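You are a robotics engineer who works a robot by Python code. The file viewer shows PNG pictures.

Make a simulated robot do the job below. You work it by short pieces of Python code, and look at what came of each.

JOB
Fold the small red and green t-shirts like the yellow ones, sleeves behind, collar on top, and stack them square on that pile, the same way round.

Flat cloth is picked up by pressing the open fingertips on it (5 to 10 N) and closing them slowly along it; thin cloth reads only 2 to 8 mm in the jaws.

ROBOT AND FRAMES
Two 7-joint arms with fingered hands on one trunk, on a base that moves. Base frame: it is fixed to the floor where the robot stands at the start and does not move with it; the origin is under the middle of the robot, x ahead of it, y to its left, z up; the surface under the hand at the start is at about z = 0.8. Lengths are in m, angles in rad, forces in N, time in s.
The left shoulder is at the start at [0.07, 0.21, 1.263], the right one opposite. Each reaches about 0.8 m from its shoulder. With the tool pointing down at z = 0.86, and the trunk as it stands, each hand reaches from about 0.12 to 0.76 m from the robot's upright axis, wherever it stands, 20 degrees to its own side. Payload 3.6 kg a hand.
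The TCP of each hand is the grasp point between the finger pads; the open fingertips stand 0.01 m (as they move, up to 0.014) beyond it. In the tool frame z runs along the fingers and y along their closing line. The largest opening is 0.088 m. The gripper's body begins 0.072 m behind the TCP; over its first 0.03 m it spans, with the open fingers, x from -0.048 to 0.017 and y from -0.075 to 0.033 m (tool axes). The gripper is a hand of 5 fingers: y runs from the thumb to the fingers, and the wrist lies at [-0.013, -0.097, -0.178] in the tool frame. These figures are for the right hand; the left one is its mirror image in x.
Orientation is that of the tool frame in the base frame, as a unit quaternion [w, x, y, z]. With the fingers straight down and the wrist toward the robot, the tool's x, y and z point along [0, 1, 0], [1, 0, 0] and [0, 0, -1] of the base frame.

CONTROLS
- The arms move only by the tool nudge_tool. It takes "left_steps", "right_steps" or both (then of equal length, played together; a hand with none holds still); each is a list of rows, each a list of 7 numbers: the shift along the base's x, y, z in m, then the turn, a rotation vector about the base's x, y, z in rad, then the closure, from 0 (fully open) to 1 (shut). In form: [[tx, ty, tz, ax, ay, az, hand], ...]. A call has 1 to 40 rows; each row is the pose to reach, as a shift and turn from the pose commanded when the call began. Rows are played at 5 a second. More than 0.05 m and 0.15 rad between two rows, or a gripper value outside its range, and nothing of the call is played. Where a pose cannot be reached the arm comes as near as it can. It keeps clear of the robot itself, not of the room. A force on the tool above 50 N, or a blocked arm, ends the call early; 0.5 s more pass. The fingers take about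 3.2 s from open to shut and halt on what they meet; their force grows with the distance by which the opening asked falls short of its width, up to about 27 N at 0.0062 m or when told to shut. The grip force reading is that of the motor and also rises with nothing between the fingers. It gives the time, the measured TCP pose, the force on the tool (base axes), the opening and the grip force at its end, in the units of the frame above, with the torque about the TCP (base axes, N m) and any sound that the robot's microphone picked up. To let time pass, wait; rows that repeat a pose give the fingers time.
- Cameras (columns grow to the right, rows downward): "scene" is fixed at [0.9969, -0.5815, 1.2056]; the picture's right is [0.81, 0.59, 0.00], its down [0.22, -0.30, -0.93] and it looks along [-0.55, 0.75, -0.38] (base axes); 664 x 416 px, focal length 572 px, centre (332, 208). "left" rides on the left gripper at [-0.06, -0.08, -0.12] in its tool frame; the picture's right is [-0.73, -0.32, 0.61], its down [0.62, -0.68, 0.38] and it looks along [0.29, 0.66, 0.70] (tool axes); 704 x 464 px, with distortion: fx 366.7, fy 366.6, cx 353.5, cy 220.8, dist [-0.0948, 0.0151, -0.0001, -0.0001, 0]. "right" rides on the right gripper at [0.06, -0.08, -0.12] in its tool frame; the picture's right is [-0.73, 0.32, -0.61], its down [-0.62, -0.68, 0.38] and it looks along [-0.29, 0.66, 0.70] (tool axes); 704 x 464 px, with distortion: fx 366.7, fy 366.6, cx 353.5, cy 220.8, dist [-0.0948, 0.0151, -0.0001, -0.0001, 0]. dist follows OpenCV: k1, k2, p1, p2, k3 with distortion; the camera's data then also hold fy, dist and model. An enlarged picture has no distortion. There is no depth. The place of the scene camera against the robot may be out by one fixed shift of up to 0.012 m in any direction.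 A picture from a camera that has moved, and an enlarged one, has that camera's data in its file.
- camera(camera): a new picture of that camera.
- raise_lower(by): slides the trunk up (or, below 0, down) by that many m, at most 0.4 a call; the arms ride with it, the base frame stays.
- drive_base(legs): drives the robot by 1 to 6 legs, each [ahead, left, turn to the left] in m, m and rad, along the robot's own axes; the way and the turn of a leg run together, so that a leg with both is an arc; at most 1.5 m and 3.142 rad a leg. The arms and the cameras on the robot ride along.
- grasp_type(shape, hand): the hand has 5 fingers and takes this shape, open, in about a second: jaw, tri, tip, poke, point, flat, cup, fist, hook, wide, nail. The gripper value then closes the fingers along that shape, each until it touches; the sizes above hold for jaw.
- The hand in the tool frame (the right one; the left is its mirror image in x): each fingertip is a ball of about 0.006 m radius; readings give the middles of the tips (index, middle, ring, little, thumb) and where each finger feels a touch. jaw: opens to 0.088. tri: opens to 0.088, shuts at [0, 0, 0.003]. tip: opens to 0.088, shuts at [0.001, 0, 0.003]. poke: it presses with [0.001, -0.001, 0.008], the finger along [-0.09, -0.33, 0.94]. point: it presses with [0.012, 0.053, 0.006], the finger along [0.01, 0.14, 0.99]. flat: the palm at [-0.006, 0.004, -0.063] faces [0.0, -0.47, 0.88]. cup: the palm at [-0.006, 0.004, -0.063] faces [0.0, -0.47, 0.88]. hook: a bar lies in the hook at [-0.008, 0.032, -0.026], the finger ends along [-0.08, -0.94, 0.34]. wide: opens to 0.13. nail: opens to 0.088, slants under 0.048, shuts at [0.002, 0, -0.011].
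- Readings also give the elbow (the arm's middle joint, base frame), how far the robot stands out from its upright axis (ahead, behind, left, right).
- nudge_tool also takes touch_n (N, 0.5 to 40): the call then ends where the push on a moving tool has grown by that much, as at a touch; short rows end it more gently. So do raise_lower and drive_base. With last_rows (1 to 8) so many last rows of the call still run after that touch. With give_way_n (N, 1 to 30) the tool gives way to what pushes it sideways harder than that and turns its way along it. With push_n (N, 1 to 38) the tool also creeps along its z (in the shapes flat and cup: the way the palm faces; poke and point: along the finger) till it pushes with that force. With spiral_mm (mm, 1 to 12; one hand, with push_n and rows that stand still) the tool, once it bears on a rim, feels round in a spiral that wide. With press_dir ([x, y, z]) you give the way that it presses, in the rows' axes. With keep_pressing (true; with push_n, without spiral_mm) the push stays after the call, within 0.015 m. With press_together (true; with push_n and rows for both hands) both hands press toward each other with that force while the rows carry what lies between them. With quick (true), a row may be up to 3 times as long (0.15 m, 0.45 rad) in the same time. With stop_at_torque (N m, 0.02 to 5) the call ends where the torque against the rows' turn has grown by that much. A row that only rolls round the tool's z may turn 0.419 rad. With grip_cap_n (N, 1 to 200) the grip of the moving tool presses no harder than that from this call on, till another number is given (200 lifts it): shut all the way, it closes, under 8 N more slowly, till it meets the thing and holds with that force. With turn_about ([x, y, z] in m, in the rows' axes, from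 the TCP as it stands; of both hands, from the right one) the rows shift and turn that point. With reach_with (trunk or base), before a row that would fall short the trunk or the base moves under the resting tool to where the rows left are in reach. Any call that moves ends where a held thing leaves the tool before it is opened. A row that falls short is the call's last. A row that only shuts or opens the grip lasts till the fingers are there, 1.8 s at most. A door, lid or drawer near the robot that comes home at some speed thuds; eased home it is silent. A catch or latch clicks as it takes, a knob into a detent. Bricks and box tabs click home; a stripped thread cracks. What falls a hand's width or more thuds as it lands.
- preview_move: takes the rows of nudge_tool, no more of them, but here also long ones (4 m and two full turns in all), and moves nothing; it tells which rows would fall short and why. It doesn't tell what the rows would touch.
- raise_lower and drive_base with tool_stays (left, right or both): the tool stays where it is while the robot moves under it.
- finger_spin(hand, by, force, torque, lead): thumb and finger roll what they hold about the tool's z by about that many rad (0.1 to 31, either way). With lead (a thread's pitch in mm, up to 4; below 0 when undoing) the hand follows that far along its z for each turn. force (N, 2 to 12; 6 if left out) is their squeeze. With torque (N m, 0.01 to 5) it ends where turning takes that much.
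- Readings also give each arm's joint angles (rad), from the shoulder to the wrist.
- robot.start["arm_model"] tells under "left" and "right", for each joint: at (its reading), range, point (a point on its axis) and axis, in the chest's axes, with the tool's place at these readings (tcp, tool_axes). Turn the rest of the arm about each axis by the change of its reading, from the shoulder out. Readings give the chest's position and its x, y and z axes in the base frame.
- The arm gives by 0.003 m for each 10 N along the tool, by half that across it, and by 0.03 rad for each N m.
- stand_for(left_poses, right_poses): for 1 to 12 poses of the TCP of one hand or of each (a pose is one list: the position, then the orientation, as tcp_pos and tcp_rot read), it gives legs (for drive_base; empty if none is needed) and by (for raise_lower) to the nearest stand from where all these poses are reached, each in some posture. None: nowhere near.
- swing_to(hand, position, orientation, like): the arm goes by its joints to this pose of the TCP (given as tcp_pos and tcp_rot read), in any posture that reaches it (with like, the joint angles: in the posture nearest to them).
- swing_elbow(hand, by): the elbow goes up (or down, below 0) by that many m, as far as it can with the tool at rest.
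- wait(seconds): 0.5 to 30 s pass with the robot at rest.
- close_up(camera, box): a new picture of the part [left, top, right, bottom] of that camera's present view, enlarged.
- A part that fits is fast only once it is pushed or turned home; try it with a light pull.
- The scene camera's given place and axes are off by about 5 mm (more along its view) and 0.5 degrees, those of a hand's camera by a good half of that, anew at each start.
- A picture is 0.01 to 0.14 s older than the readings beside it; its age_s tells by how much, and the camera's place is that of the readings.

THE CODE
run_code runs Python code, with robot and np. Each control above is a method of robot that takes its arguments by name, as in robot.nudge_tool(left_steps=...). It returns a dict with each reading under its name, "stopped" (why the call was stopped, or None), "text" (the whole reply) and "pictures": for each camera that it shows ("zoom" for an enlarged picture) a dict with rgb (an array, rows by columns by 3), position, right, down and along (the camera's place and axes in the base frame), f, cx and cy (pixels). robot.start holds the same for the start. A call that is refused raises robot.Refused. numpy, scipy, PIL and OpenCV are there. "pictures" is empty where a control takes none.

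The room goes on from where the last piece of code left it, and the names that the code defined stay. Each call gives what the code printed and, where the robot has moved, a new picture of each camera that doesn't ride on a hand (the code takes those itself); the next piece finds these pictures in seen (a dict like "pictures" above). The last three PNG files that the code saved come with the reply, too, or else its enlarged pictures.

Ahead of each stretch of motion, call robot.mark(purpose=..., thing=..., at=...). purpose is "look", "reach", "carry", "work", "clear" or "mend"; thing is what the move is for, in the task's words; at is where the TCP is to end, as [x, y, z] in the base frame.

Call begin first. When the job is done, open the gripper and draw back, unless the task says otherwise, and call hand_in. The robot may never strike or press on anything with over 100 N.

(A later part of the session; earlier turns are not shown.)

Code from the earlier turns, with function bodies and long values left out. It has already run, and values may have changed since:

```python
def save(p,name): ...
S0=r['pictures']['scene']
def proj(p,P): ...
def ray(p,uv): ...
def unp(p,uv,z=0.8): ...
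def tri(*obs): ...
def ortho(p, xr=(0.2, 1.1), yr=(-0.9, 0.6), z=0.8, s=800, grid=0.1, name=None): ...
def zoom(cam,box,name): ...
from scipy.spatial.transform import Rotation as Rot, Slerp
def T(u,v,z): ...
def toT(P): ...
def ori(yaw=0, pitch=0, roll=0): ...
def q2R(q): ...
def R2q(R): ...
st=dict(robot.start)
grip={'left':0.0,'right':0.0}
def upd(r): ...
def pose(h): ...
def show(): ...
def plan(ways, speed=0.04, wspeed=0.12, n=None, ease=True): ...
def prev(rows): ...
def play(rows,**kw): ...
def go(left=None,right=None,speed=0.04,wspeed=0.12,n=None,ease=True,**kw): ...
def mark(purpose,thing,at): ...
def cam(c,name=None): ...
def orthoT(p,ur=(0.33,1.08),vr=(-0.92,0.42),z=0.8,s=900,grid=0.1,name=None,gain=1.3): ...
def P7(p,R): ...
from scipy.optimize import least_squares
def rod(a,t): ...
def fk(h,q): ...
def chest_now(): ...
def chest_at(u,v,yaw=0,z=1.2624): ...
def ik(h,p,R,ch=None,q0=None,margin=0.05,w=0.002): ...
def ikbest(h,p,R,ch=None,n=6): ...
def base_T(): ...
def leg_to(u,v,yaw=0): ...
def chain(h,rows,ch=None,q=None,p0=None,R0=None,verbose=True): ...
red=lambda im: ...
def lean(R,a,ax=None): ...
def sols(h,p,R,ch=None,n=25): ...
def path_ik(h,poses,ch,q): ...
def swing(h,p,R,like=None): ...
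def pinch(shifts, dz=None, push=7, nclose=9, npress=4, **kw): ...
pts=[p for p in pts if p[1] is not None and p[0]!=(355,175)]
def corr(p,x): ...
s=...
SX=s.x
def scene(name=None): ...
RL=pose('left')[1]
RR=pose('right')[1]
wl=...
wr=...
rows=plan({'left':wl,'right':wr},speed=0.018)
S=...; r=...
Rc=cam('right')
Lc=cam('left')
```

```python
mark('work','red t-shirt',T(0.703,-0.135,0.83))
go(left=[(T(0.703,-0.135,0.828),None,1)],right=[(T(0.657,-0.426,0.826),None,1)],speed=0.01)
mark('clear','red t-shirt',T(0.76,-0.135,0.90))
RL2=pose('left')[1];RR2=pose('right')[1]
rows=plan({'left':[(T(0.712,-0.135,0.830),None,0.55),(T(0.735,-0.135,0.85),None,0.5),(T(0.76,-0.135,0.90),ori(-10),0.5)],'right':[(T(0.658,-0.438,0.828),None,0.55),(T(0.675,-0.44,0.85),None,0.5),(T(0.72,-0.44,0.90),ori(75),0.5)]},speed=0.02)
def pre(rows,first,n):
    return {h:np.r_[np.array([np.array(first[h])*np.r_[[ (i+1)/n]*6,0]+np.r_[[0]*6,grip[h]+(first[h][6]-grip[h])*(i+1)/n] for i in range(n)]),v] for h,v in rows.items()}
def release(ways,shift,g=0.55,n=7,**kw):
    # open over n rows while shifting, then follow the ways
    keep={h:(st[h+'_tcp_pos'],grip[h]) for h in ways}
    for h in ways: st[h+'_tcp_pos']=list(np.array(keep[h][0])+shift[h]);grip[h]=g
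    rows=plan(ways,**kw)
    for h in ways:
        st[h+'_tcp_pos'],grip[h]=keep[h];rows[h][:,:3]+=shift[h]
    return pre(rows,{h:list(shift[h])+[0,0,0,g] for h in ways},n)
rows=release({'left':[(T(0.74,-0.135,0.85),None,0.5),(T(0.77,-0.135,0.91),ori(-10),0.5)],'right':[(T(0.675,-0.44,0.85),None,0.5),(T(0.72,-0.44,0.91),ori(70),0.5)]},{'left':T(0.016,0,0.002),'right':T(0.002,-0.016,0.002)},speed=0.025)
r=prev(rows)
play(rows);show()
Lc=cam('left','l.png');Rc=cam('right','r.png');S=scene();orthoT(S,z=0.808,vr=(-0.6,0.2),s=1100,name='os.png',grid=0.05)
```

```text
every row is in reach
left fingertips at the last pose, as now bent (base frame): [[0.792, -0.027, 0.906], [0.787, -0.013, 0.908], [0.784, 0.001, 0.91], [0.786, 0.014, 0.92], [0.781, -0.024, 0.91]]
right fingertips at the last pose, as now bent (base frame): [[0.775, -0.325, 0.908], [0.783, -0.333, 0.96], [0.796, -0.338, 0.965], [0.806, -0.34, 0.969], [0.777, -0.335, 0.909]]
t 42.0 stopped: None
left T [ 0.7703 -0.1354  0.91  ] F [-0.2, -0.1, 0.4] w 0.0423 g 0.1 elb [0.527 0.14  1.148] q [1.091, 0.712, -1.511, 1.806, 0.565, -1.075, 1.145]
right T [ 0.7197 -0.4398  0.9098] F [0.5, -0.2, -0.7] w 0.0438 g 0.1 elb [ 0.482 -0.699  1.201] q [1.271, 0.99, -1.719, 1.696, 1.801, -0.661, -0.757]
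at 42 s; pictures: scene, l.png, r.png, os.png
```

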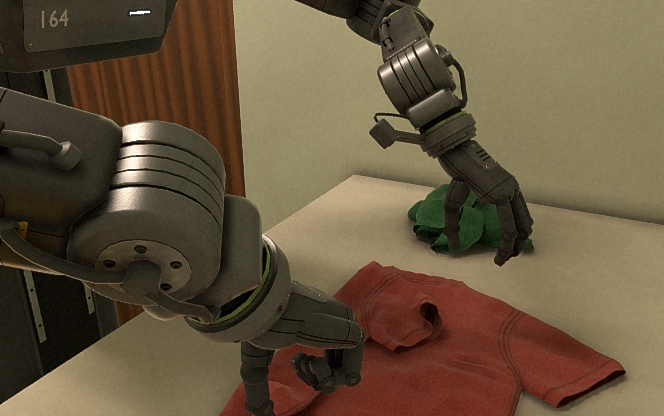

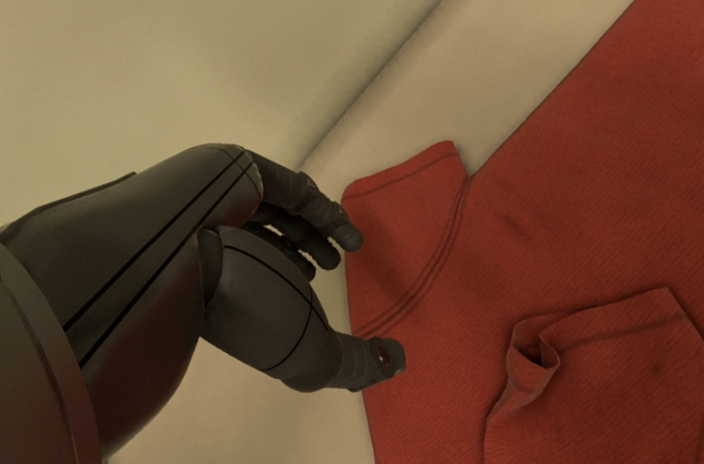

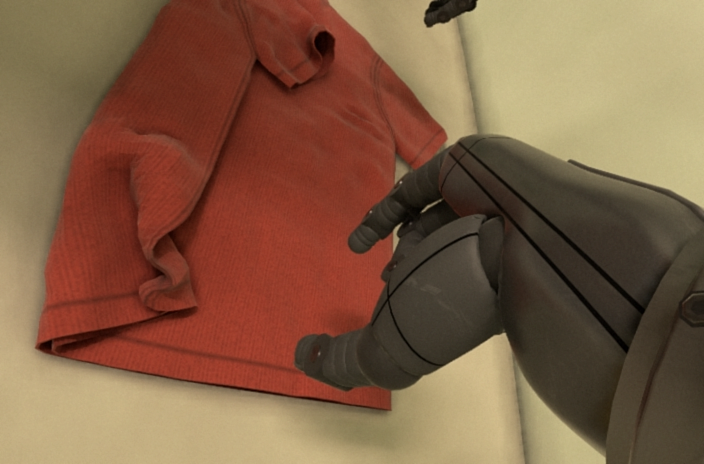

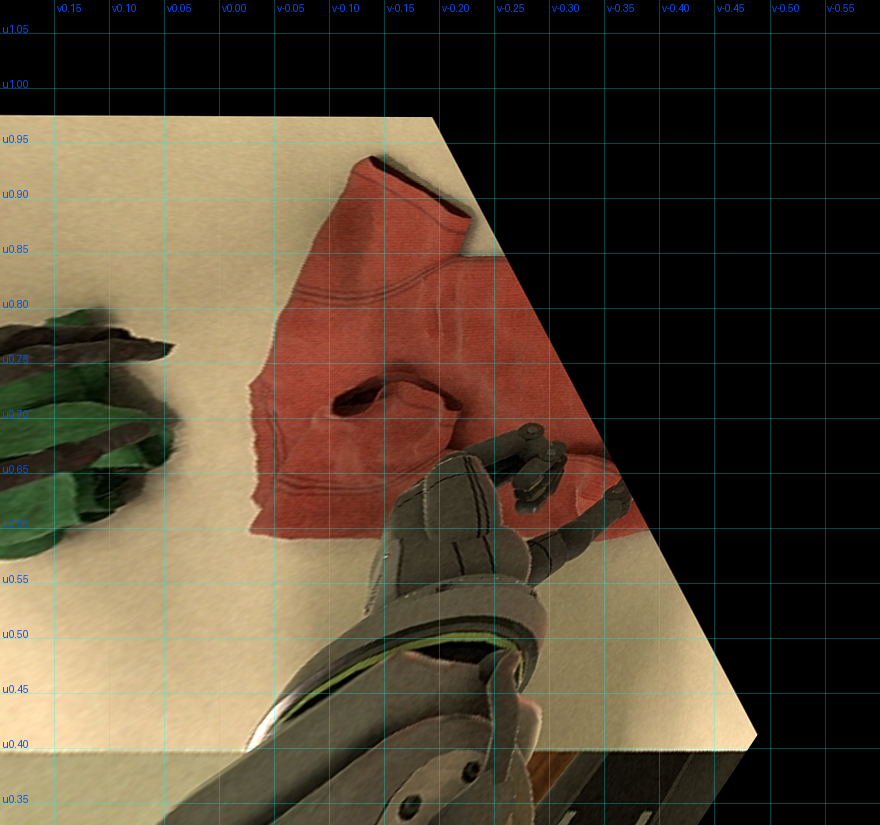

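```python
orthoT(Rc,z=0.806,ur=(0.5,1.0),vr=(-0.55,0.05),s=1500,name='or.png',grid=0.05,gain=1.6);orthoT(Lc,z=0.806,ur=(0.5,1.0),vr=(-0.55,0.05),s=1500,name='ol.png',grid=0.05,gain=1.6)
zoom('right',[20,100,260,380],'z1.png');
```

```text
(461, 704, 3)
at 42 s; pictures: or.png, ol.png, z1.png
```

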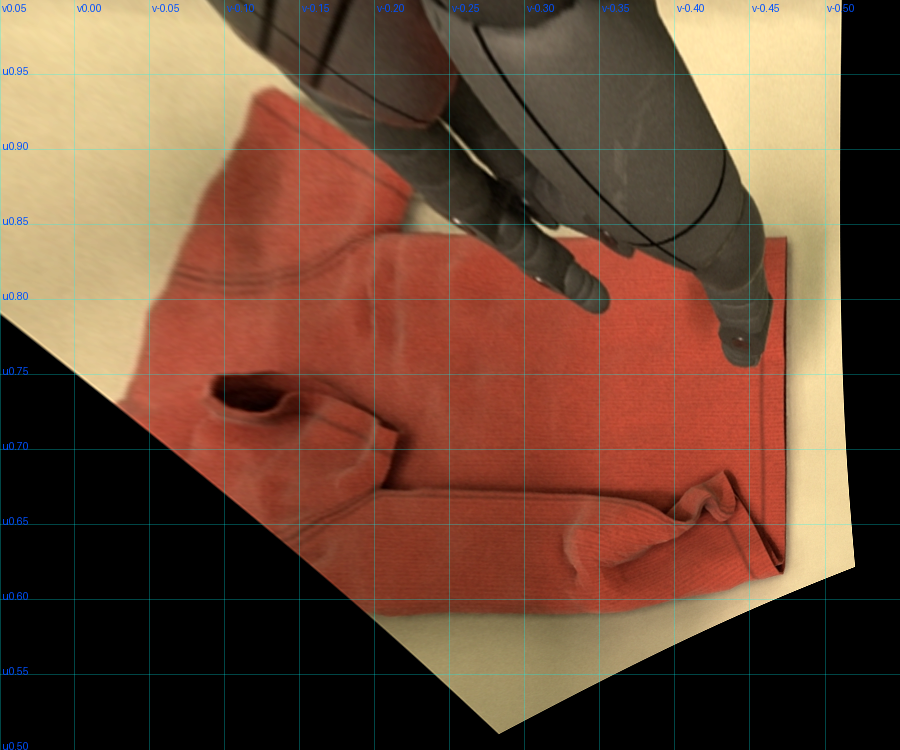

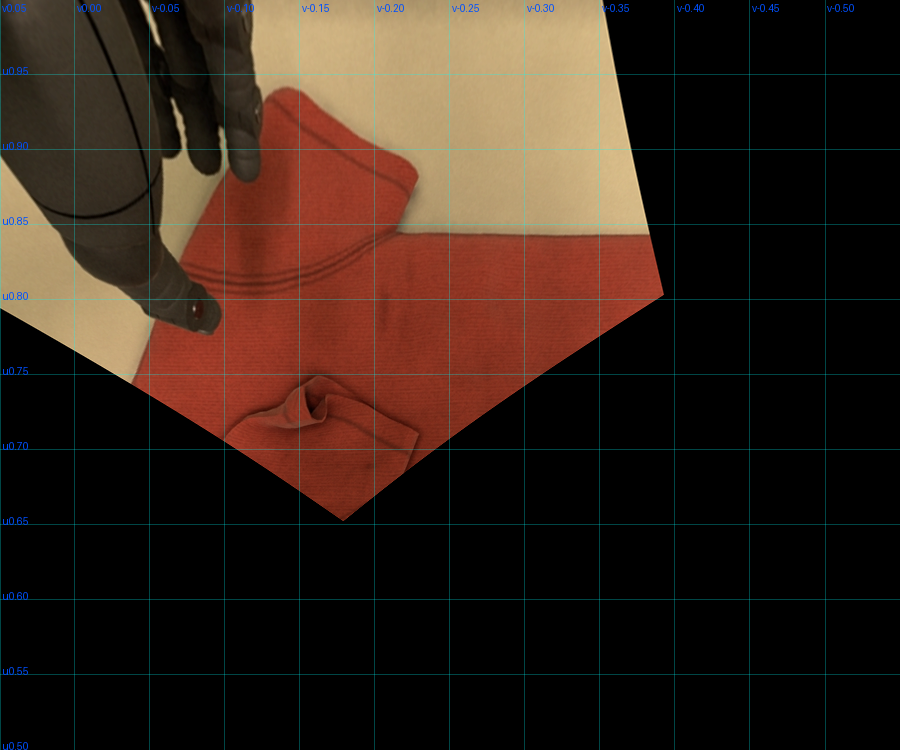

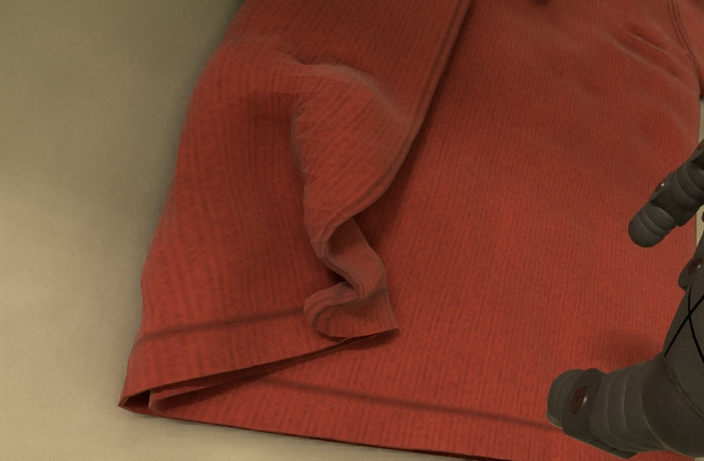

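```python
def far_ways(): return {'left':[(T(0.86,-0.147,0.87),ori(-17),0.55),(T(0.893,-0.150,0.826),ori(-20),0.58)],'right':[(T(0.80,-0.444,0.865),ori(78),0.6),(T(0.831,-0.446,0.826),ori(80),0.65)]}
r=prev(plan(far_ways()))
for cz in (1.22,1.20,1.18):
    ch=chest_at(0.2323,-0.245,-0.3,cz);print(cz)
    path_ik('right',[(T(0.831,-0.446,0.805),ori(80)),(T(0.705,-0.435,0.83),lean(ori(80),-40))],ch,st['right_joint angles'])
    path_ik('left',[(T(0.893,-0.15,0.805),ori(-20)),(T(0.765,-0.15,0.92),lean(ori(-20),-10)),(T(0.63,-0.15,0.84),lean(ori(-20),-20))],ch,st['left_joint angles'])
```

```text
every row is in reach
left fingertips at the last pose, as now bent (base frame): [[0.93, -0.028, 0.823], [0.934, -0.014, 0.823], [0.937, -0.001, 0.826], [0.941, 0.011, 0.836], [0.878, -0.012, 0.823]]
right fingertips at the last pose, as now bent (base frame): [[0.888, -0.292, 0.823], [0.894, -0.323, 0.866], [0.908, -0.327, 0.873], [0.918, -0.328, 0.878], [0.886, -0.349, 0.824]]
1.22
right [ 0.831 -0.446  0.805] err 0.0000 marg 0.36 [ 1.11  0.45 -1.46  0.64  2.11 -1.05 -1.53] [ 0.56 -0.57  1.1 ]
right [ 0.705 -0.435  0.83 ] err 0.0001 marg 0.61 [ 0.43  1.06 -1.05  1.9   0.88 -0.26 -0.81] [ 0.38 -0.71  1.07]
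left [ 0.893 -0.15   0.805] err 0.0000 marg 0.72 [ 1.08  0.32 -1.46  0.9   0.96 -0.64  0.44] [0.57 0.03 1.08]
left [ 0.765 -0.15   0.92 ] err 0.0000 marg 0.33 [ 1.01  0.75 -1.36  1.96  0.45 -1.08  0.99] [0.51 0.15 1.1 ]
left [ 0.63 -0.15  0.84] err 0.0000 marg 0.24 [ 0.6   0.85 -1.51  2.23 -0.33 -1.18  1.31] [0.43 0.18 1.04]
1.2
right [ 0.831 -0.446  0.805] err 0.0000 marg 0.37 [ 1.15  0.51 -1.48  0.74  2.1  -1.05 -1.46] [ 0.56 -0.58  1.09]
right [ 0.705 -0.435  0.83 ] err 0.0001 marg 0.56 [ 0.49  1.1  -1.09  1.96  0.84 -0.28 -0.71] [ 0.38 -0.72  1.06]
left [ 0.893 -0.15   0.805] err 0.0000 marg 0.72 [ 1.11  0.35 -1.46  0.98  0.95 -0.69  0.47] [0.57 0.04 1.07]
left [ 0.765 -0.15   0.92 ] err 0.0000 marg 0.30 [ 1.07  0.76 -1.37  1.99  0.49 -1.11  0.99] [0.52 0.16 1.09]
left [ 0.63 -0.15  0.84] err 0.0000 marg 0.19 [ 0.66  0.86 -1.53  2.29 -0.28 -1.22  1.31] [0.44 0.18 1.03]
1.18
right [ 0.831 -0.446  0.805] err 0.0000 marg 0.37 [ 1.18  0.55 -1.5   0.83  2.09 -1.05 -1.4 ] [ 0.55 -0.59  1.08]
right [ 0.705 -0.435  0.83 ] err 0.0001 marg 0.50 [ 0.57  1.14 -1.14  2.01  0.81 -0.3  -0.63] [ 0.39 -0.72  1.06]
left [ 0.893 -0.15   0.805] err 0.0000 marg 0.68 [ 1.14  0.38 -1.45  1.04  0.95 -0.74  0.49] [0.57 0.05 1.06]
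left [ 0.765 -0.15   0.92 ] err 0.0000 marg 0.28 [ 1.12  0.77 -1.37  2.01  0.54 -1.14  0.99] [0.52 0.16 1.08]
left [ 0.63 -0.15  0.84] err 0.0000 marg 0.15 [ 0.72  0.88 -1.55  2.35 -0.22 -1.27  1.3 ] [0.45 0.18 1.02]
at 42 s; pictures: scene
```

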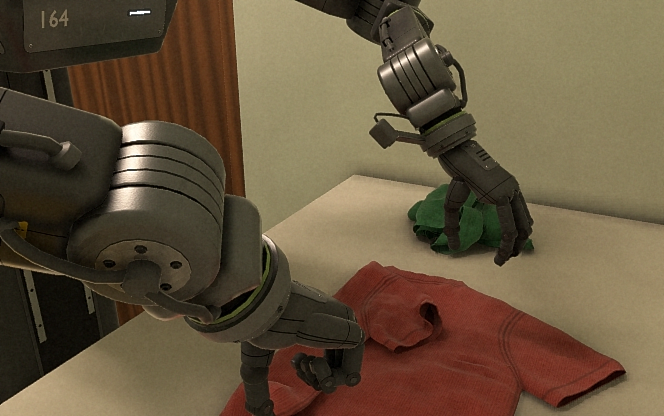

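```python
mark('reach','red t-shirt',T(0.893,-0.150,0.81))
upd(robot.raise_lower(by=-0.04))
w=far_ways();w['left'][0]=(T(0.86,-0.147,0.855),ori(-17),0.55);w['right'][0]=(T(0.80,-0.444,0.852),ori(78),0.6)
go(**w);show()
Lc=cam('left','l.png');Rc=cam('right','r.png')
print(toT(unp(Rc,[(300,370)],0.804)))
def tips(h): 
    p,R=pose(h);return toT(p+R.apply(np.array(st[h+'_fingertips'])))
print(tips('left'),tips('right'))
orthoT(Lc,z=0.804,ur=(0.75,1.0),vr=(-0.3,0.0),s=2000,name='ol.png',grid=0.05,gain=1.6);
```

```text
t 45.4 stopped: None
left T [ 0.8932 -0.1495  0.8259] F [-0.1, -0.2, 0.5] w 0.0372 g 0.0 elb [0.573 0.049 1.104] q [1.154, 0.38, -1.555, 1.025, 0.965, -0.661, 0.548]
right T [ 0.8309 -0.4455  0.8264] F [0.2, -0.4, 0.2] w 0.0297 g 0.1 elb [ 0.554 -0.592  1.113] q [1.157, 0.541, -1.517, 0.813, 2.114, -1.009, -1.436]
[[ 0.8329 -0.4762  0.804 ]]
[[ 0.9153 -0.1627  0.8226]
 [ 0.919  -0.149   0.8239]
 [ 0.9245 -0.1362  0.8254]
 [ 0.9308 -0.1248  0.8363]
 [ 0.8703 -0.1405  0.8238]] [[ 0.8348 -0.4248  0.8226]
 [ 0.837  -0.4501  0.8659]
 [ 0.85   -0.4558  0.8733]
 [ 0.86   -0.4575  0.8787]
 [ 0.8268 -0.4668  0.824 ]]
at 45 s; pictures: scene, l.png, r.png, ol.png
```

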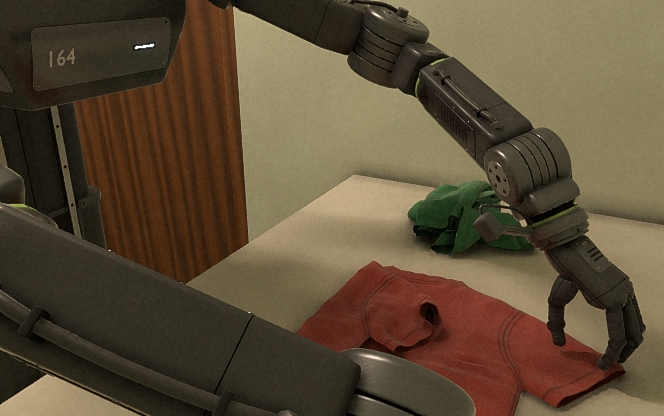

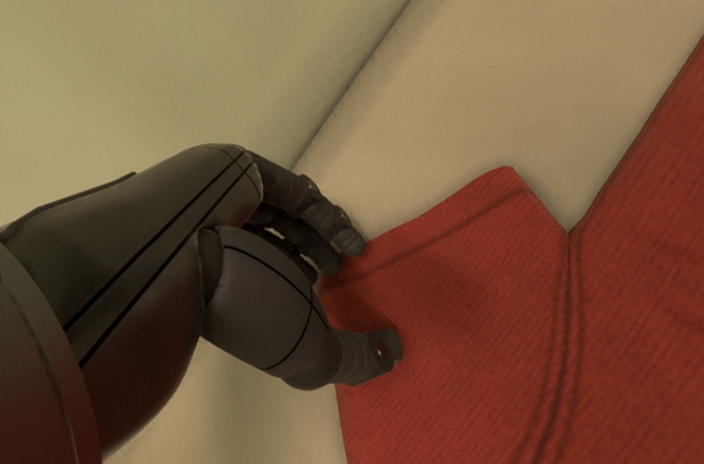

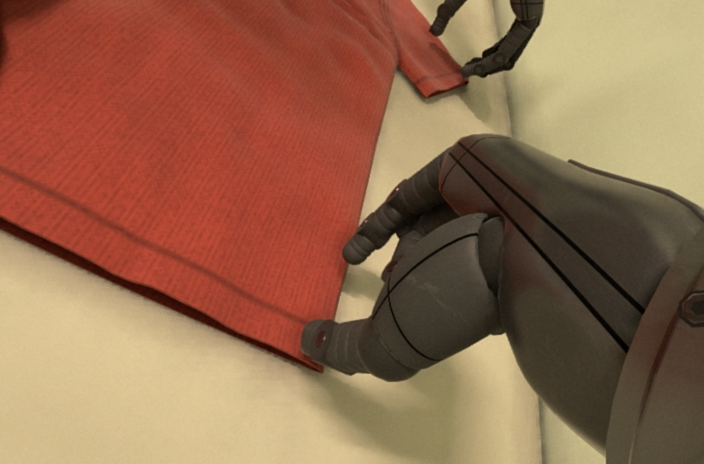

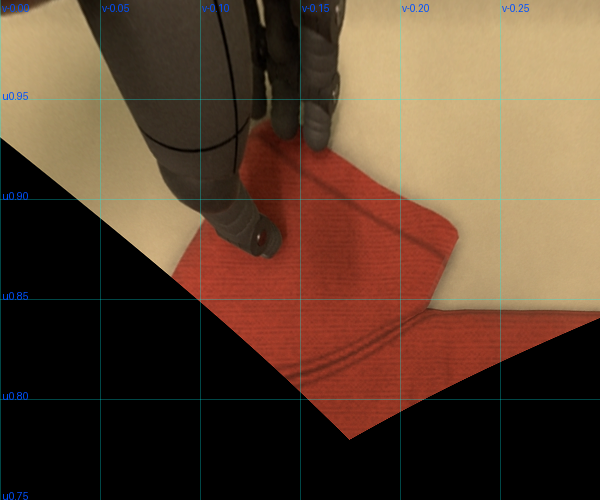

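```python
def pinch(shifts,first=None,push=7,nclose=9,npress=5,**kw):
    rows={}
    for h,s in shifts.items():
        g0=grip[h];d=np.array((first or {}).get(h,np.zeros(3)));rr=[]
        for i in range(npress): rr.append(list(d*min(1,(i+1)/2))+[0,0,0,g0])
        for i in range(nclose):
            f=(i+1)/nclose; rr.append(list(d+np.array(s)*min(1,f*1.15+0.05))+[0,0,0,g0+(1-g0)*f])
        rr.append(rr[-1]);rows[h]=np.array(rr)
    return play(rows,push_n=push,**kw)
mark('work','red t-shirt',T(0.875,-0.145,0.81))
r=pinch({'left':pose('left')[1].apply([0,-0.017,0]),'right':pose('right')[1].apply([0,0.012,0])},first={'left':T(-0.004,0,-0.013),'right':T(-0.003,0.001,-0.014)})
show();print(tips('left'),tips('right'))
Lc=cam('left','l.png');Rc=cam('right','r.png');S=scene();orthoT(S,z=0.805,vr=(-0.6,0.2),s=1100,name='os.png',grid=0.05);
```

```text
t 49.0 stopped: None
left T [ 0.8739 -0.1449  0.8112] F [0.1, -0.9, 8.7] w 0.0045 g 27.1 elb [0.563 0.062 1.094] q [1.107, 0.426, -1.55, 1.103, 0.874, -0.649, 0.623]
right T [ 0.8296 -0.4323  0.8101] F [0.5, -2.0, 8.2] w 0.0045 g 26.6 elb [ 0.558 -0.576  1.102] q [1.122, 0.483, -1.496, 0.745, 2.1, -0.997, -1.461]
[[ 0.8829 -0.1531  0.8067]
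 [ 0.8825 -0.139   0.809 ]
 [ 0.8856 -0.1246  0.8113]
 [ 0.8923 -0.1127  0.8207]
 [ 0.8773 -0.1474  0.8142]] [[ 0.828  -0.4283  0.8086]
 [ 0.8363 -0.4353  0.8598]
 [ 0.8498 -0.4411  0.8662]
 [ 0.8592 -0.4418  0.8691]
 [ 0.8285 -0.4403  0.8096]]
at 49 s; pictures: scene, l.png, r.png, os.png
```

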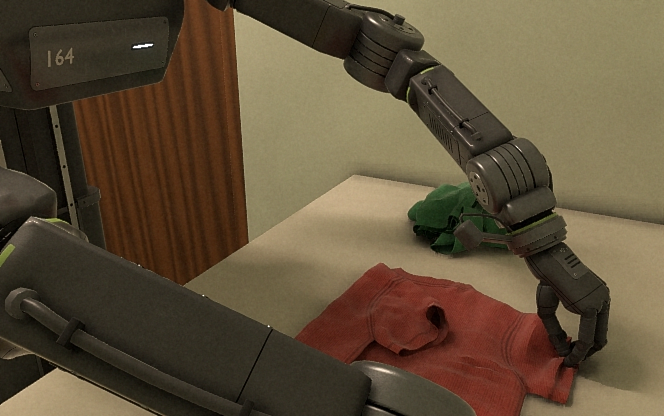

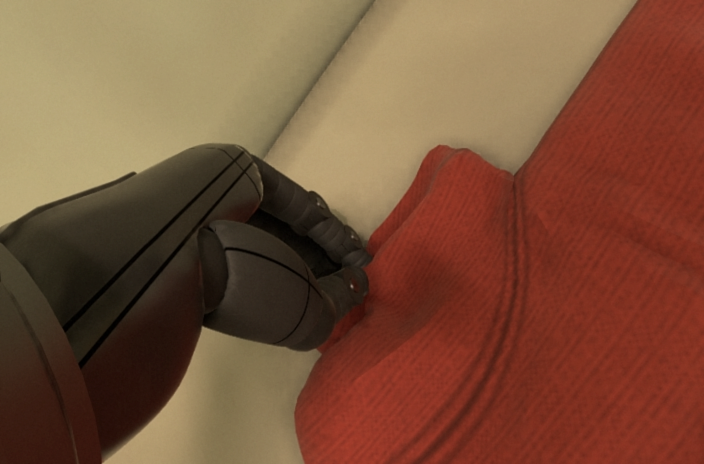

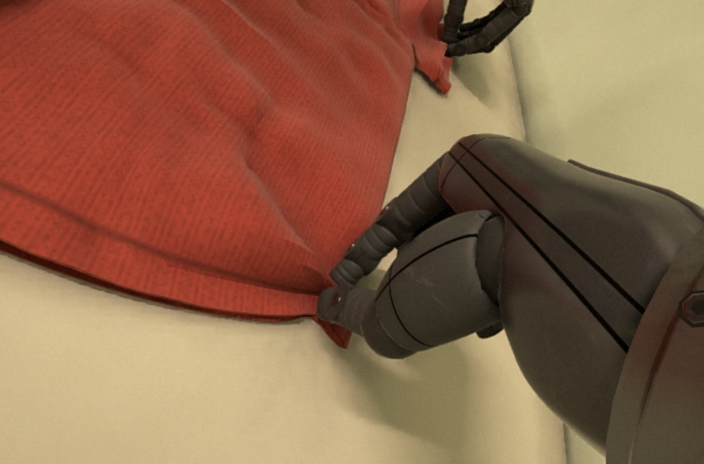

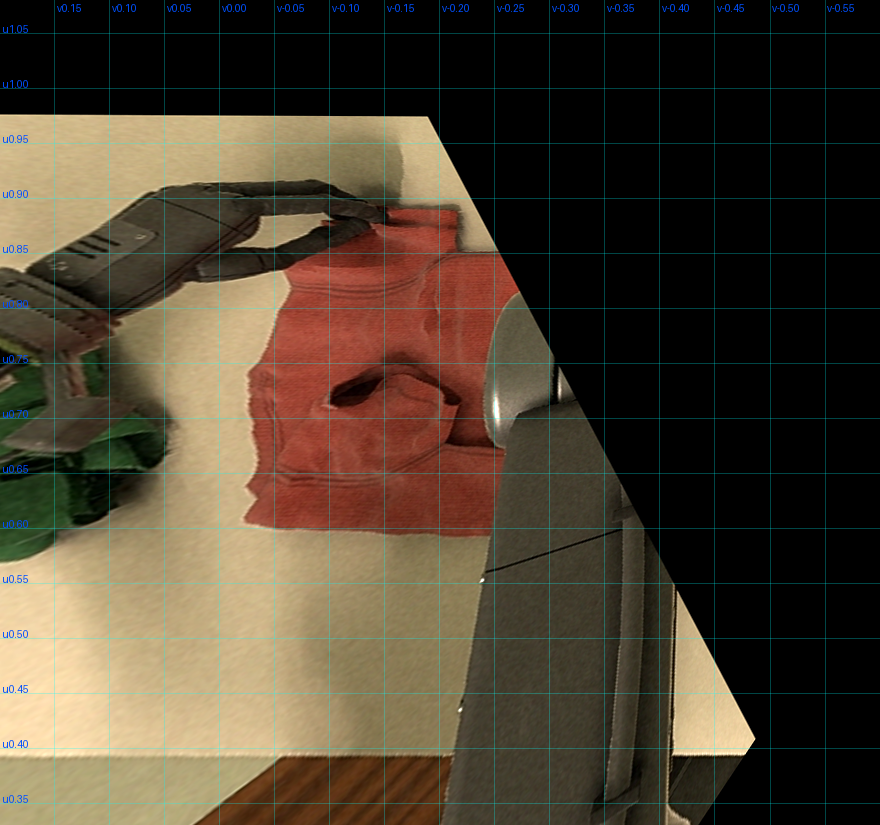

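```python
print(toT(unp(Rc,[(388,200),(413,70),(0,250)],0.803)))
RL=pose('left')[1];RR=pose('right')[1]
wl=[(T(0.848,-0.145,0.858),lean(RL,-4),1),(T(0.770,-0.143,0.908),lean(RL,-12),1),(T(0.700,-0.141,0.880),lean(RL,-18),1),(T(0.660,-0.140,0.840),lean(RL,-22),1)]
wr=[(T(0.815,-0.434,0.842),lean(RR,-7),1),(T(0.768,-0.437,0.870),lean(RR,-20),1),(T(0.728,-0.440,0.853),lean(RR,-32),1),(T(0.708,-0.442,0.830),lean(RR,-38),1)]
rows=plan({'left':wl,'right':wr},speed=0.018)
r=prev(rows)
if 'every row' in r['text']:
    mark('work','red t-shirt',wl[-1][0]);r=play(rows);show()
    Lc=cam('left','l.png');Rc=cam('right','r.png');S=scene();orthoT(S,z=0.808,vr=(-0.6,0.2),s=1100,name='os.png',grid=0.05)
```

```text
[[ 0.8495 -0.3634  0.803 ]
 [ 0.8517 -0.2175  0.803 ]
 [ 0.7229 -0.4701  0.803 ]]
every row is in reach
left fingertips at the last pose, as now bent (base frame): [[0.683, -0.048, 0.835], [0.68, -0.033, 0.837], [0.68, -0.019, 0.84], [0.681, -0.008, 0.851], [0.675, -0.043, 0.84]]
right fingertips at the last pose, as now bent (base frame): [[0.765, -0.33, 0.824], [0.741, -0.341, 0.869], [0.749, -0.344, 0.883], [0.754, -0.345, 0.891], [0.766, -0.342, 0.825]]
t 53.4 stopped: None
left T [ 0.6589 -0.1394  0.8358] F [0.3, -0.6, 0.5] w 0.0021 g 27.1 elb [0.441 0.179 1.052] q [0.674, 0.873, -1.56, 2.161, -0.354, -1.096, 1.386]
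right T [ 0.708 -0.442  0.827] F [-0.3, 1.7, -2.5] w 0.0036 g 26.9 elb [ 0.406 -0.72   1.101] q [0.684, 1.107, -1.367, 1.881, 0.737, -0.171, -0.543]
at 53 s; pictures: scene, l.png, r.png, os.png
```

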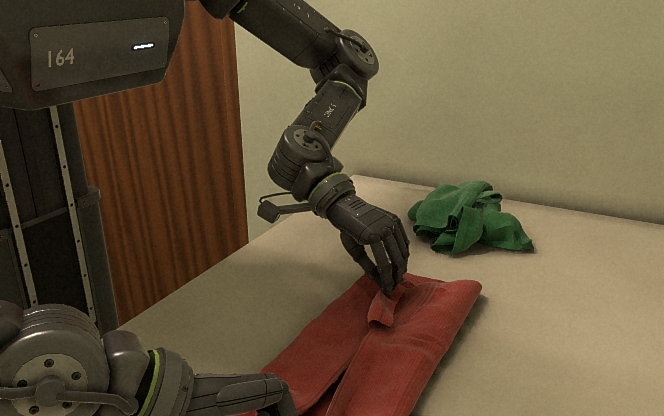

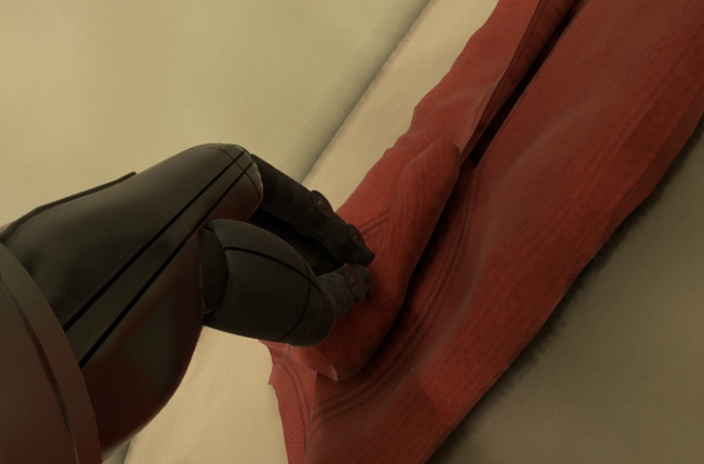

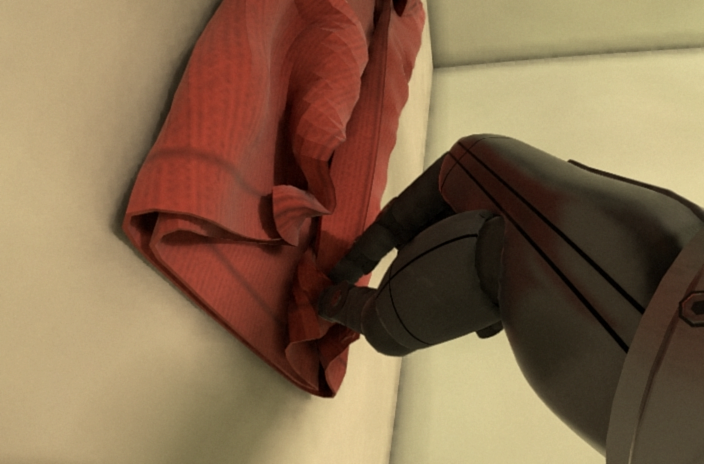

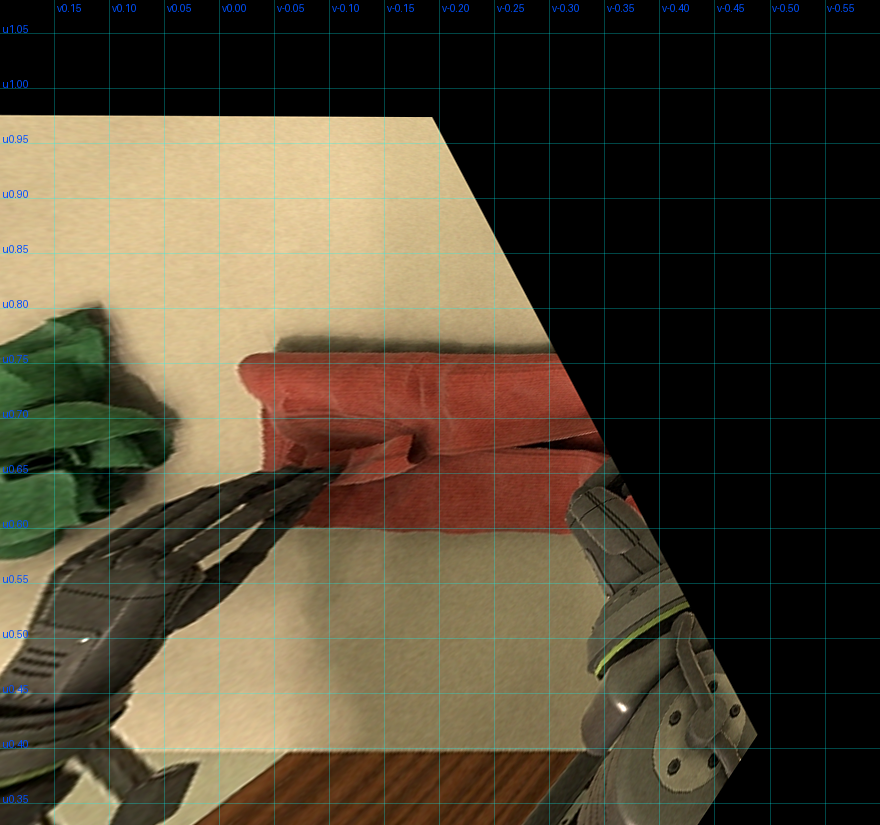

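```python
print(toT(unp(Rc,[(124,228),(330,397),(190,45),(220,5)],0.806)))
print(toT(unp(Lc,[(430,460),(560,300),(700,130)],0.806)))
for z in (0.806,0.812,0.818): print(z,toT(unp(S,[(481,287),(450,345),(412,410),(300,335),(362,277)],z)))
zoom('scene',[250,250,520,416],'z1.png');
```

```text
[[ 0.6241 -0.475   0.806 ]
 [ 0.7813 -0.4701  0.806 ]
 [ 0.6079 -0.4243  0.806 ]
 [ 0.6058 -0.4025  0.806 ]]
[[ 0.6058 -0.1119  0.806 ]
 [ 0.6034 -0.1794  0.806 ]
 [ 0.596  -0.2457  0.806 ]]
0.806 [[ 0.7572 -0.027   0.806 ]
 [ 0.7596 -0.1748  0.806 ]
 [ 0.7587 -0.2949  0.806 ]
 [ 0.5975 -0.2377  0.806 ]
 [ 0.6023 -0.0766  0.806 ]]
0.812 [[ 0.7594 -0.0377  0.812 ]
 [ 0.7617 -0.1832  0.812 ]
 [ 0.7608 -0.3015  0.812 ]
 [ 0.6021 -0.2451  0.812 ]
 [ 0.6069 -0.0865  0.812 ]]
0.818 [[ 0.7615 -0.0483  0.818 ]
 [ 0.7638 -0.1916  0.818 ]
 [ 0.7629 -0.308   0.818 ]
 [ 0.6067 -0.2525  0.818 ]
 [ 0.6114 -0.0964  0.818 ]]
(416, 664, 3)
at 53 s; pictures: z1.png
```

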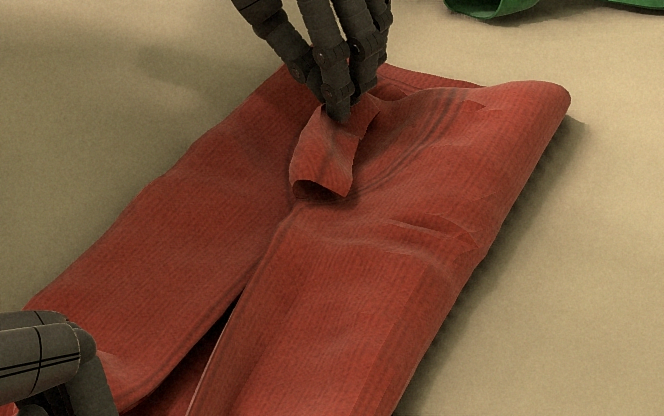

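```python
mark('work','red t-shirt',T(0.681,-0.14,0.835))
go(left=[(T(0.682,-0.140,0.836),None,1)],right=[(T(0.708,-0.444,0.825),None,1)],speed=0.01)
S=scene();print(toT(unp(S,[(481,287),(450,345),(412,410)],0.812)));zoom('scene',[250,250,520,416],'z1.png')
mark('clear','red t-shirt',T(0.63,-0.16,0.90))
rows=release({'left':[(T(0.640,-0.14,0.845),None,0.6),(T(0.63,-0.16,0.90),ori(-25),0.6)],'right':[(T(0.700,-0.462,0.85),None,0.6),(T(0.68,-0.46,0.90),ori(40),0.6)]},{'left':T(-0.014,0,0.001),'right':T(0.0,-0.014,0.001)},g=0.6,speed=0.025)
r=prev(rows)
play(rows);show()
Lc=cam('left');Rc=cam('right','r.png');S=scene();orthoT(S,z=0.808,vr=(-0.6,0.2),s=1100,name='os.png',grid=0.05)
```

```text
[[ 0.7594 -0.0377  0.812 ]
 [ 0.7617 -0.1832  0.812 ]
 [ 0.7608 -0.3015  0.812 ]]
(416, 664, 3)
every row is in reach
left fingertips at the last pose, as now bent (base frame): [[0.655, -0.075, 0.896], [0.654, -0.06, 0.897], [0.655, -0.045, 0.9], [0.661, -0.033, 0.91], [0.65, -0.069, 0.902]]
right fingertips at the last pose, as now bent (base frame): [[0.742, -0.352, 0.898], [0.745, -0.362, 0.949], [0.754, -0.374, 0.955], [0.761, -0.38, 0.959], [0.736, -0.361, 0.899]]
t 59.0 stopped: None
left T [ 0.63   -0.1604  0.8996] F [0.2, 0.0, 0.2] w 0.0339 g 0.0 elb [0.484 0.178 1.099] q [0.958, 0.869, -1.491, 2.323, 0.443, -1.232, 1.119]
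right T [ 0.6801 -0.4602  0.8999] F [0.4, 0.0, -0.5] w 0.0351 g 0.1 elb [ 0.407 -0.732  1.135] q [0.806, 1.189, -1.183, 2.086, 1.026, -0.787, 0.243]
at 59 s; pictures: scene, z1.png, r.png, os.png
```

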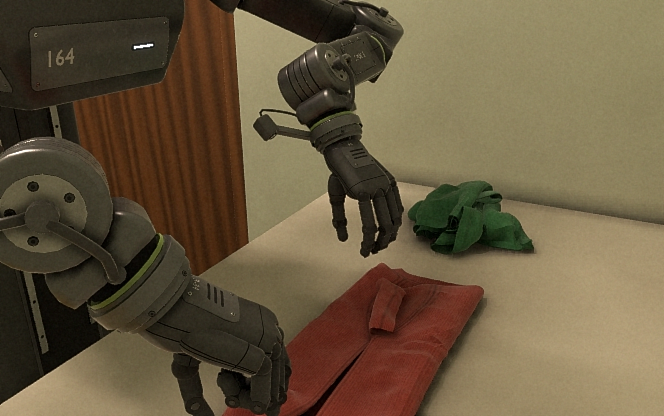

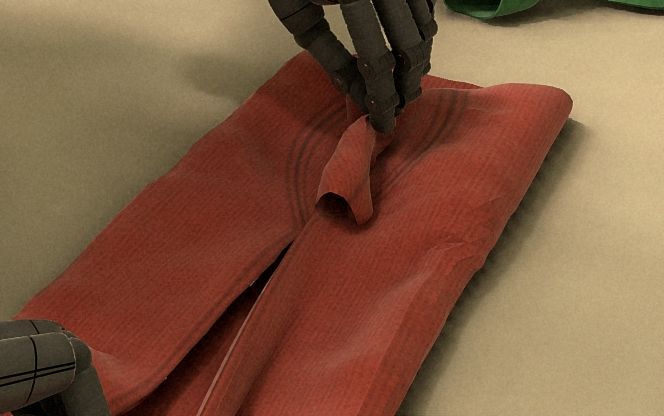

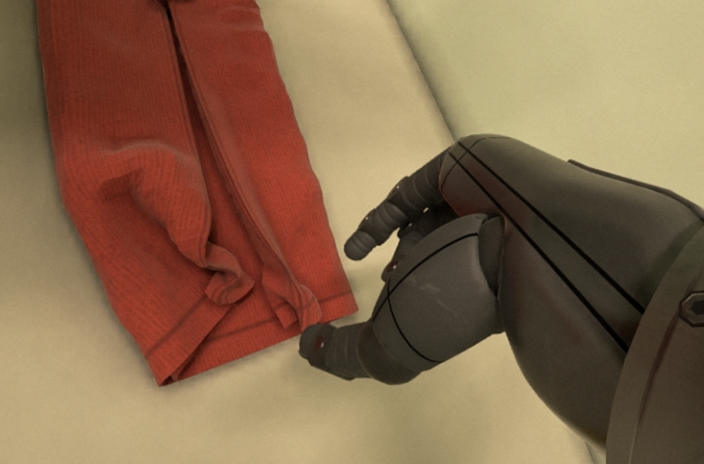

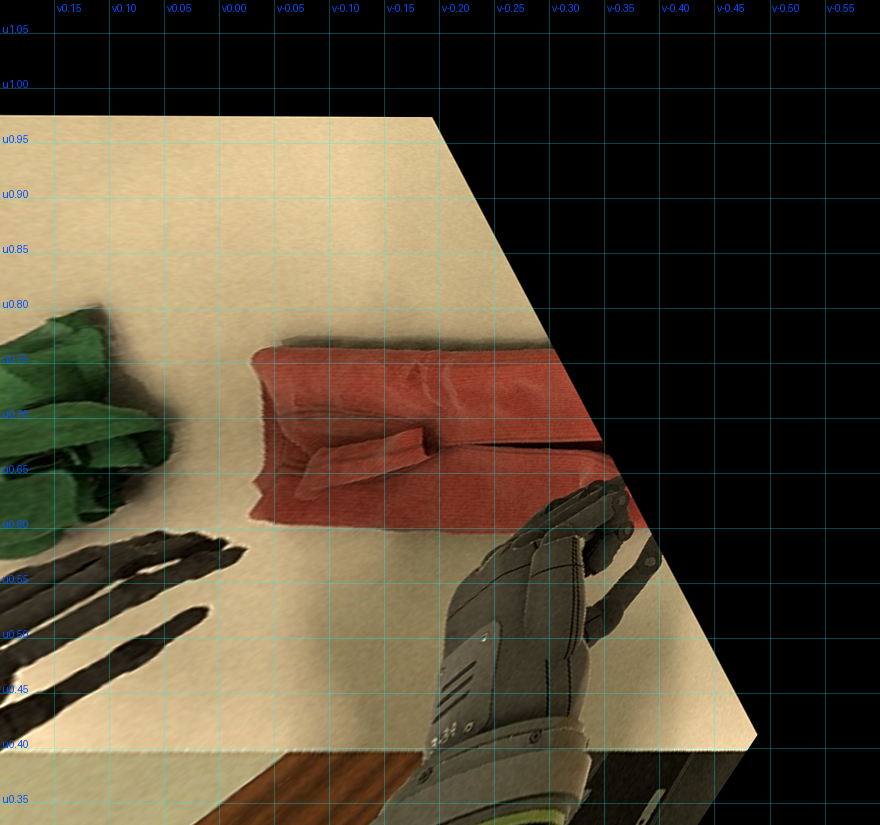

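```python
orthoT(Rc,z=0.808,ur=(0.53,0.85),vr=(-0.53,0.03),s=1800,name='or.png',grid=0.02,gain=1.6);orthoT(Lc,z=0.812,ur=(0.53,0.85),vr=(-0.53,0.03),s=1800,name='ol.png',grid=0.02,gain=1.6)
zoom('scene',[290,250,500,380],'z1.png');
```

```text
(416, 664, 3)
at 59 s; pictures: or.png, ol.png, z1.png
```

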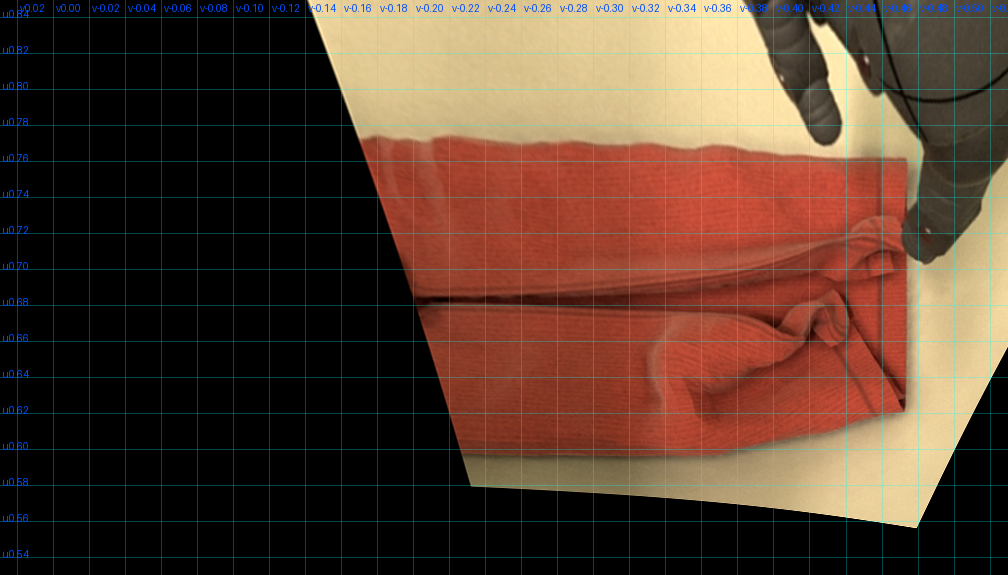

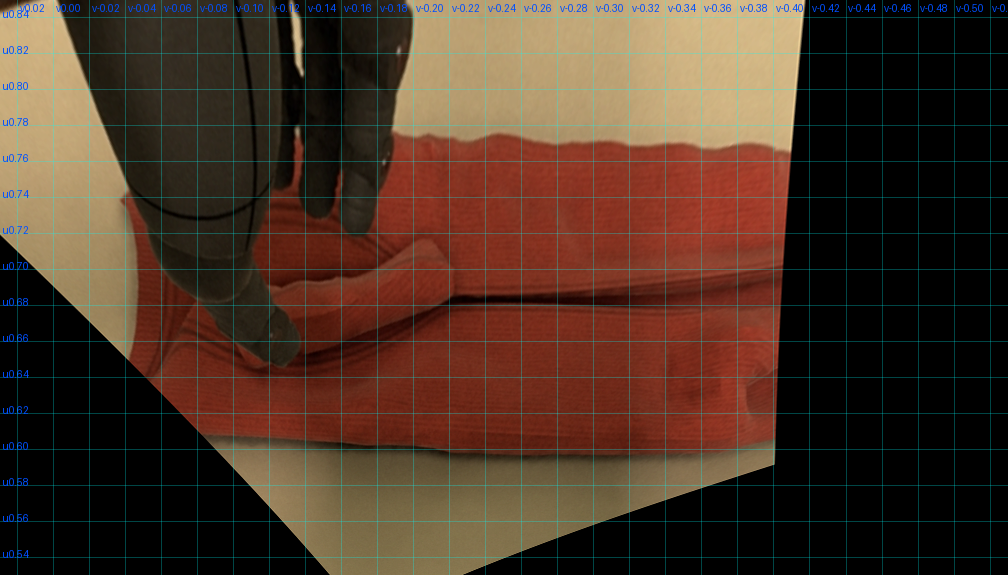

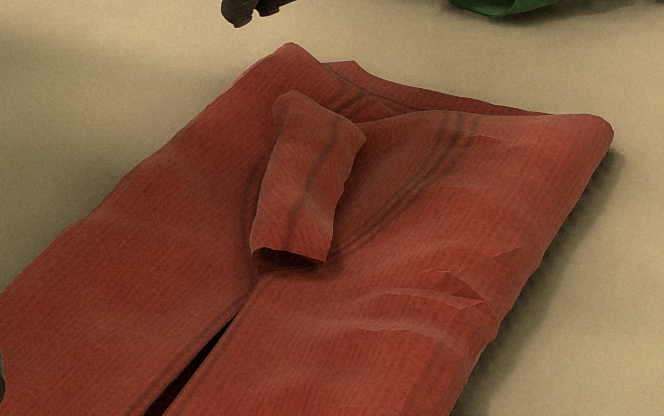

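```python
mark('mend','red t-shirt',T(0.648,-0.438,0.813))
upd(robot.grasp_type(shape='tip',hand='left'));grip['left']=0
rows=plan({'left':[(T(0.70,-0.28,0.87),ori(-35),0.45),(T(0.727,-0.32,0.825),ori(-35),0.6),(T(0.727,-0.32,0.8125),None,0.6)],'right':[(T(0.66,-0.448,0.87),ori(40),0.85),(T(0.648,-0.440,0.828),ori(40),0.9),(T(0.648,-0.440,0.8135),None,0.9)]},speed=0.025)
r=prev(rows)
if 'every row' in r['text']:
    play(rows);show();print(tips('right'));cam('right','r.png');cam('left','l.png')
```

```text
every row is in reach
left fingertips at the last pose, as now bent (base frame): [[0.808, -0.232, 0.81], [0.766, -0.203, 0.85], [0.77, -0.189, 0.856], [0.772, -0.179, 0.861], [0.721, -0.188, 0.811]]
right fingertips at the last pose, as now bent (base frame): [[0.722, -0.323, 0.811], [0.709, -0.348, 0.854], [0.718, -0.359, 0.861], [0.724, -0.367, 0.866], [0.69, -0.359, 0.812]]
t 63.8 stopped: None
left T [ 0.7266 -0.3209  0.8131] F [0.3, -0.7, 1.9] w 0.0165 g 0.8 elb [0.555 0.015 1.054] q [0.983, 0.269, -1.559, 1.529, 0.513, -0.944, 0.892]
right T [ 0.6481 -0.4404  0.8142] F [-0.4, 0.1, 2.1] w 0.0081 g 0.1 elb [ 0.4   -0.719  1.093] q [0.607, 1.101, -1.236, 2.028, 0.712, -0.663, 0.389]
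[[ 0.6558 -0.4343  0.8101]
 [ 0.6513 -0.4489  0.8535]
 [ 0.657  -0.4613  0.8619]
 [ 0.6629 -0.4687  0.8665]
 [ 0.6391 -0.4471  0.8124]]
at 64 s; pictures: scene, r.png, l.png
```

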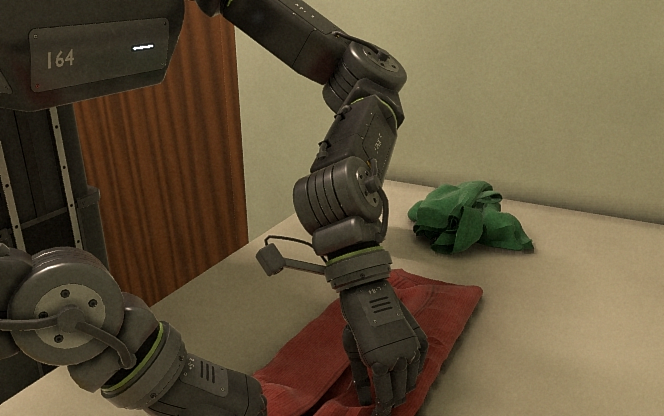

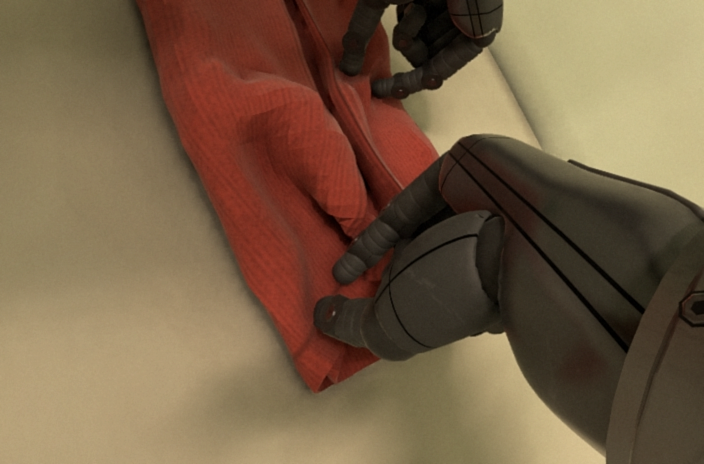

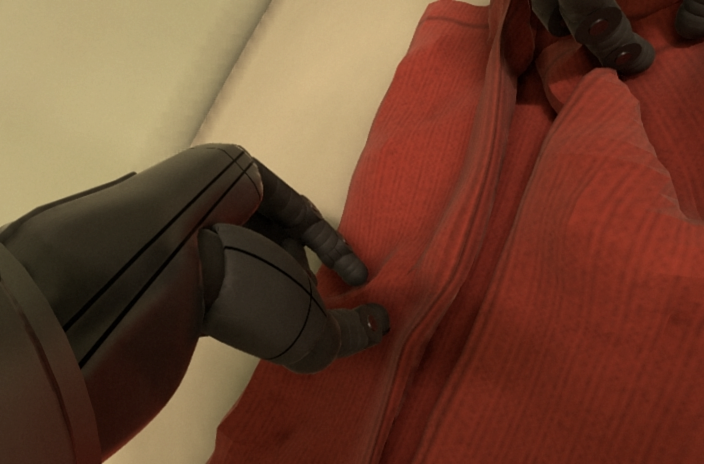

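```python
mark('mend','red t-shirt',T(0.626,-0.462,0.814))
go(left=[(T(0.7266,-0.3209,0.8105),None,None),(None,None,None),(None,None,None)],right=[(T(0.646,-0.442,0.8145),None,None),(T(0.637,-0.453,0.8145),None,None),(T(0.627,-0.463,0.8145),None,None)],speed=0.006);show()
Rc=cam('right','r.png');Lc=cam('left','l.png')
```

```text
t 65.8 stopped: None
left T [ 0.727  -0.3213  0.8123] F [-0.3, 0.2, 6.5] w 0.0162 g 0.0 elb [0.555 0.015 1.054] q [0.981, 0.267, -1.559, 1.522, 0.511, -0.939, 0.89]
right T [ 0.6272 -0.4633  0.8143] F [0.3, 0.1, -0.4] w 0.0084 g 4.3 elb [ 0.381 -0.734  1.111] q [0.564, 1.196, -1.237, 2.075, 0.703, -0.599, 0.389]
at 66 s; pictures: scene, r.png, l.png
```

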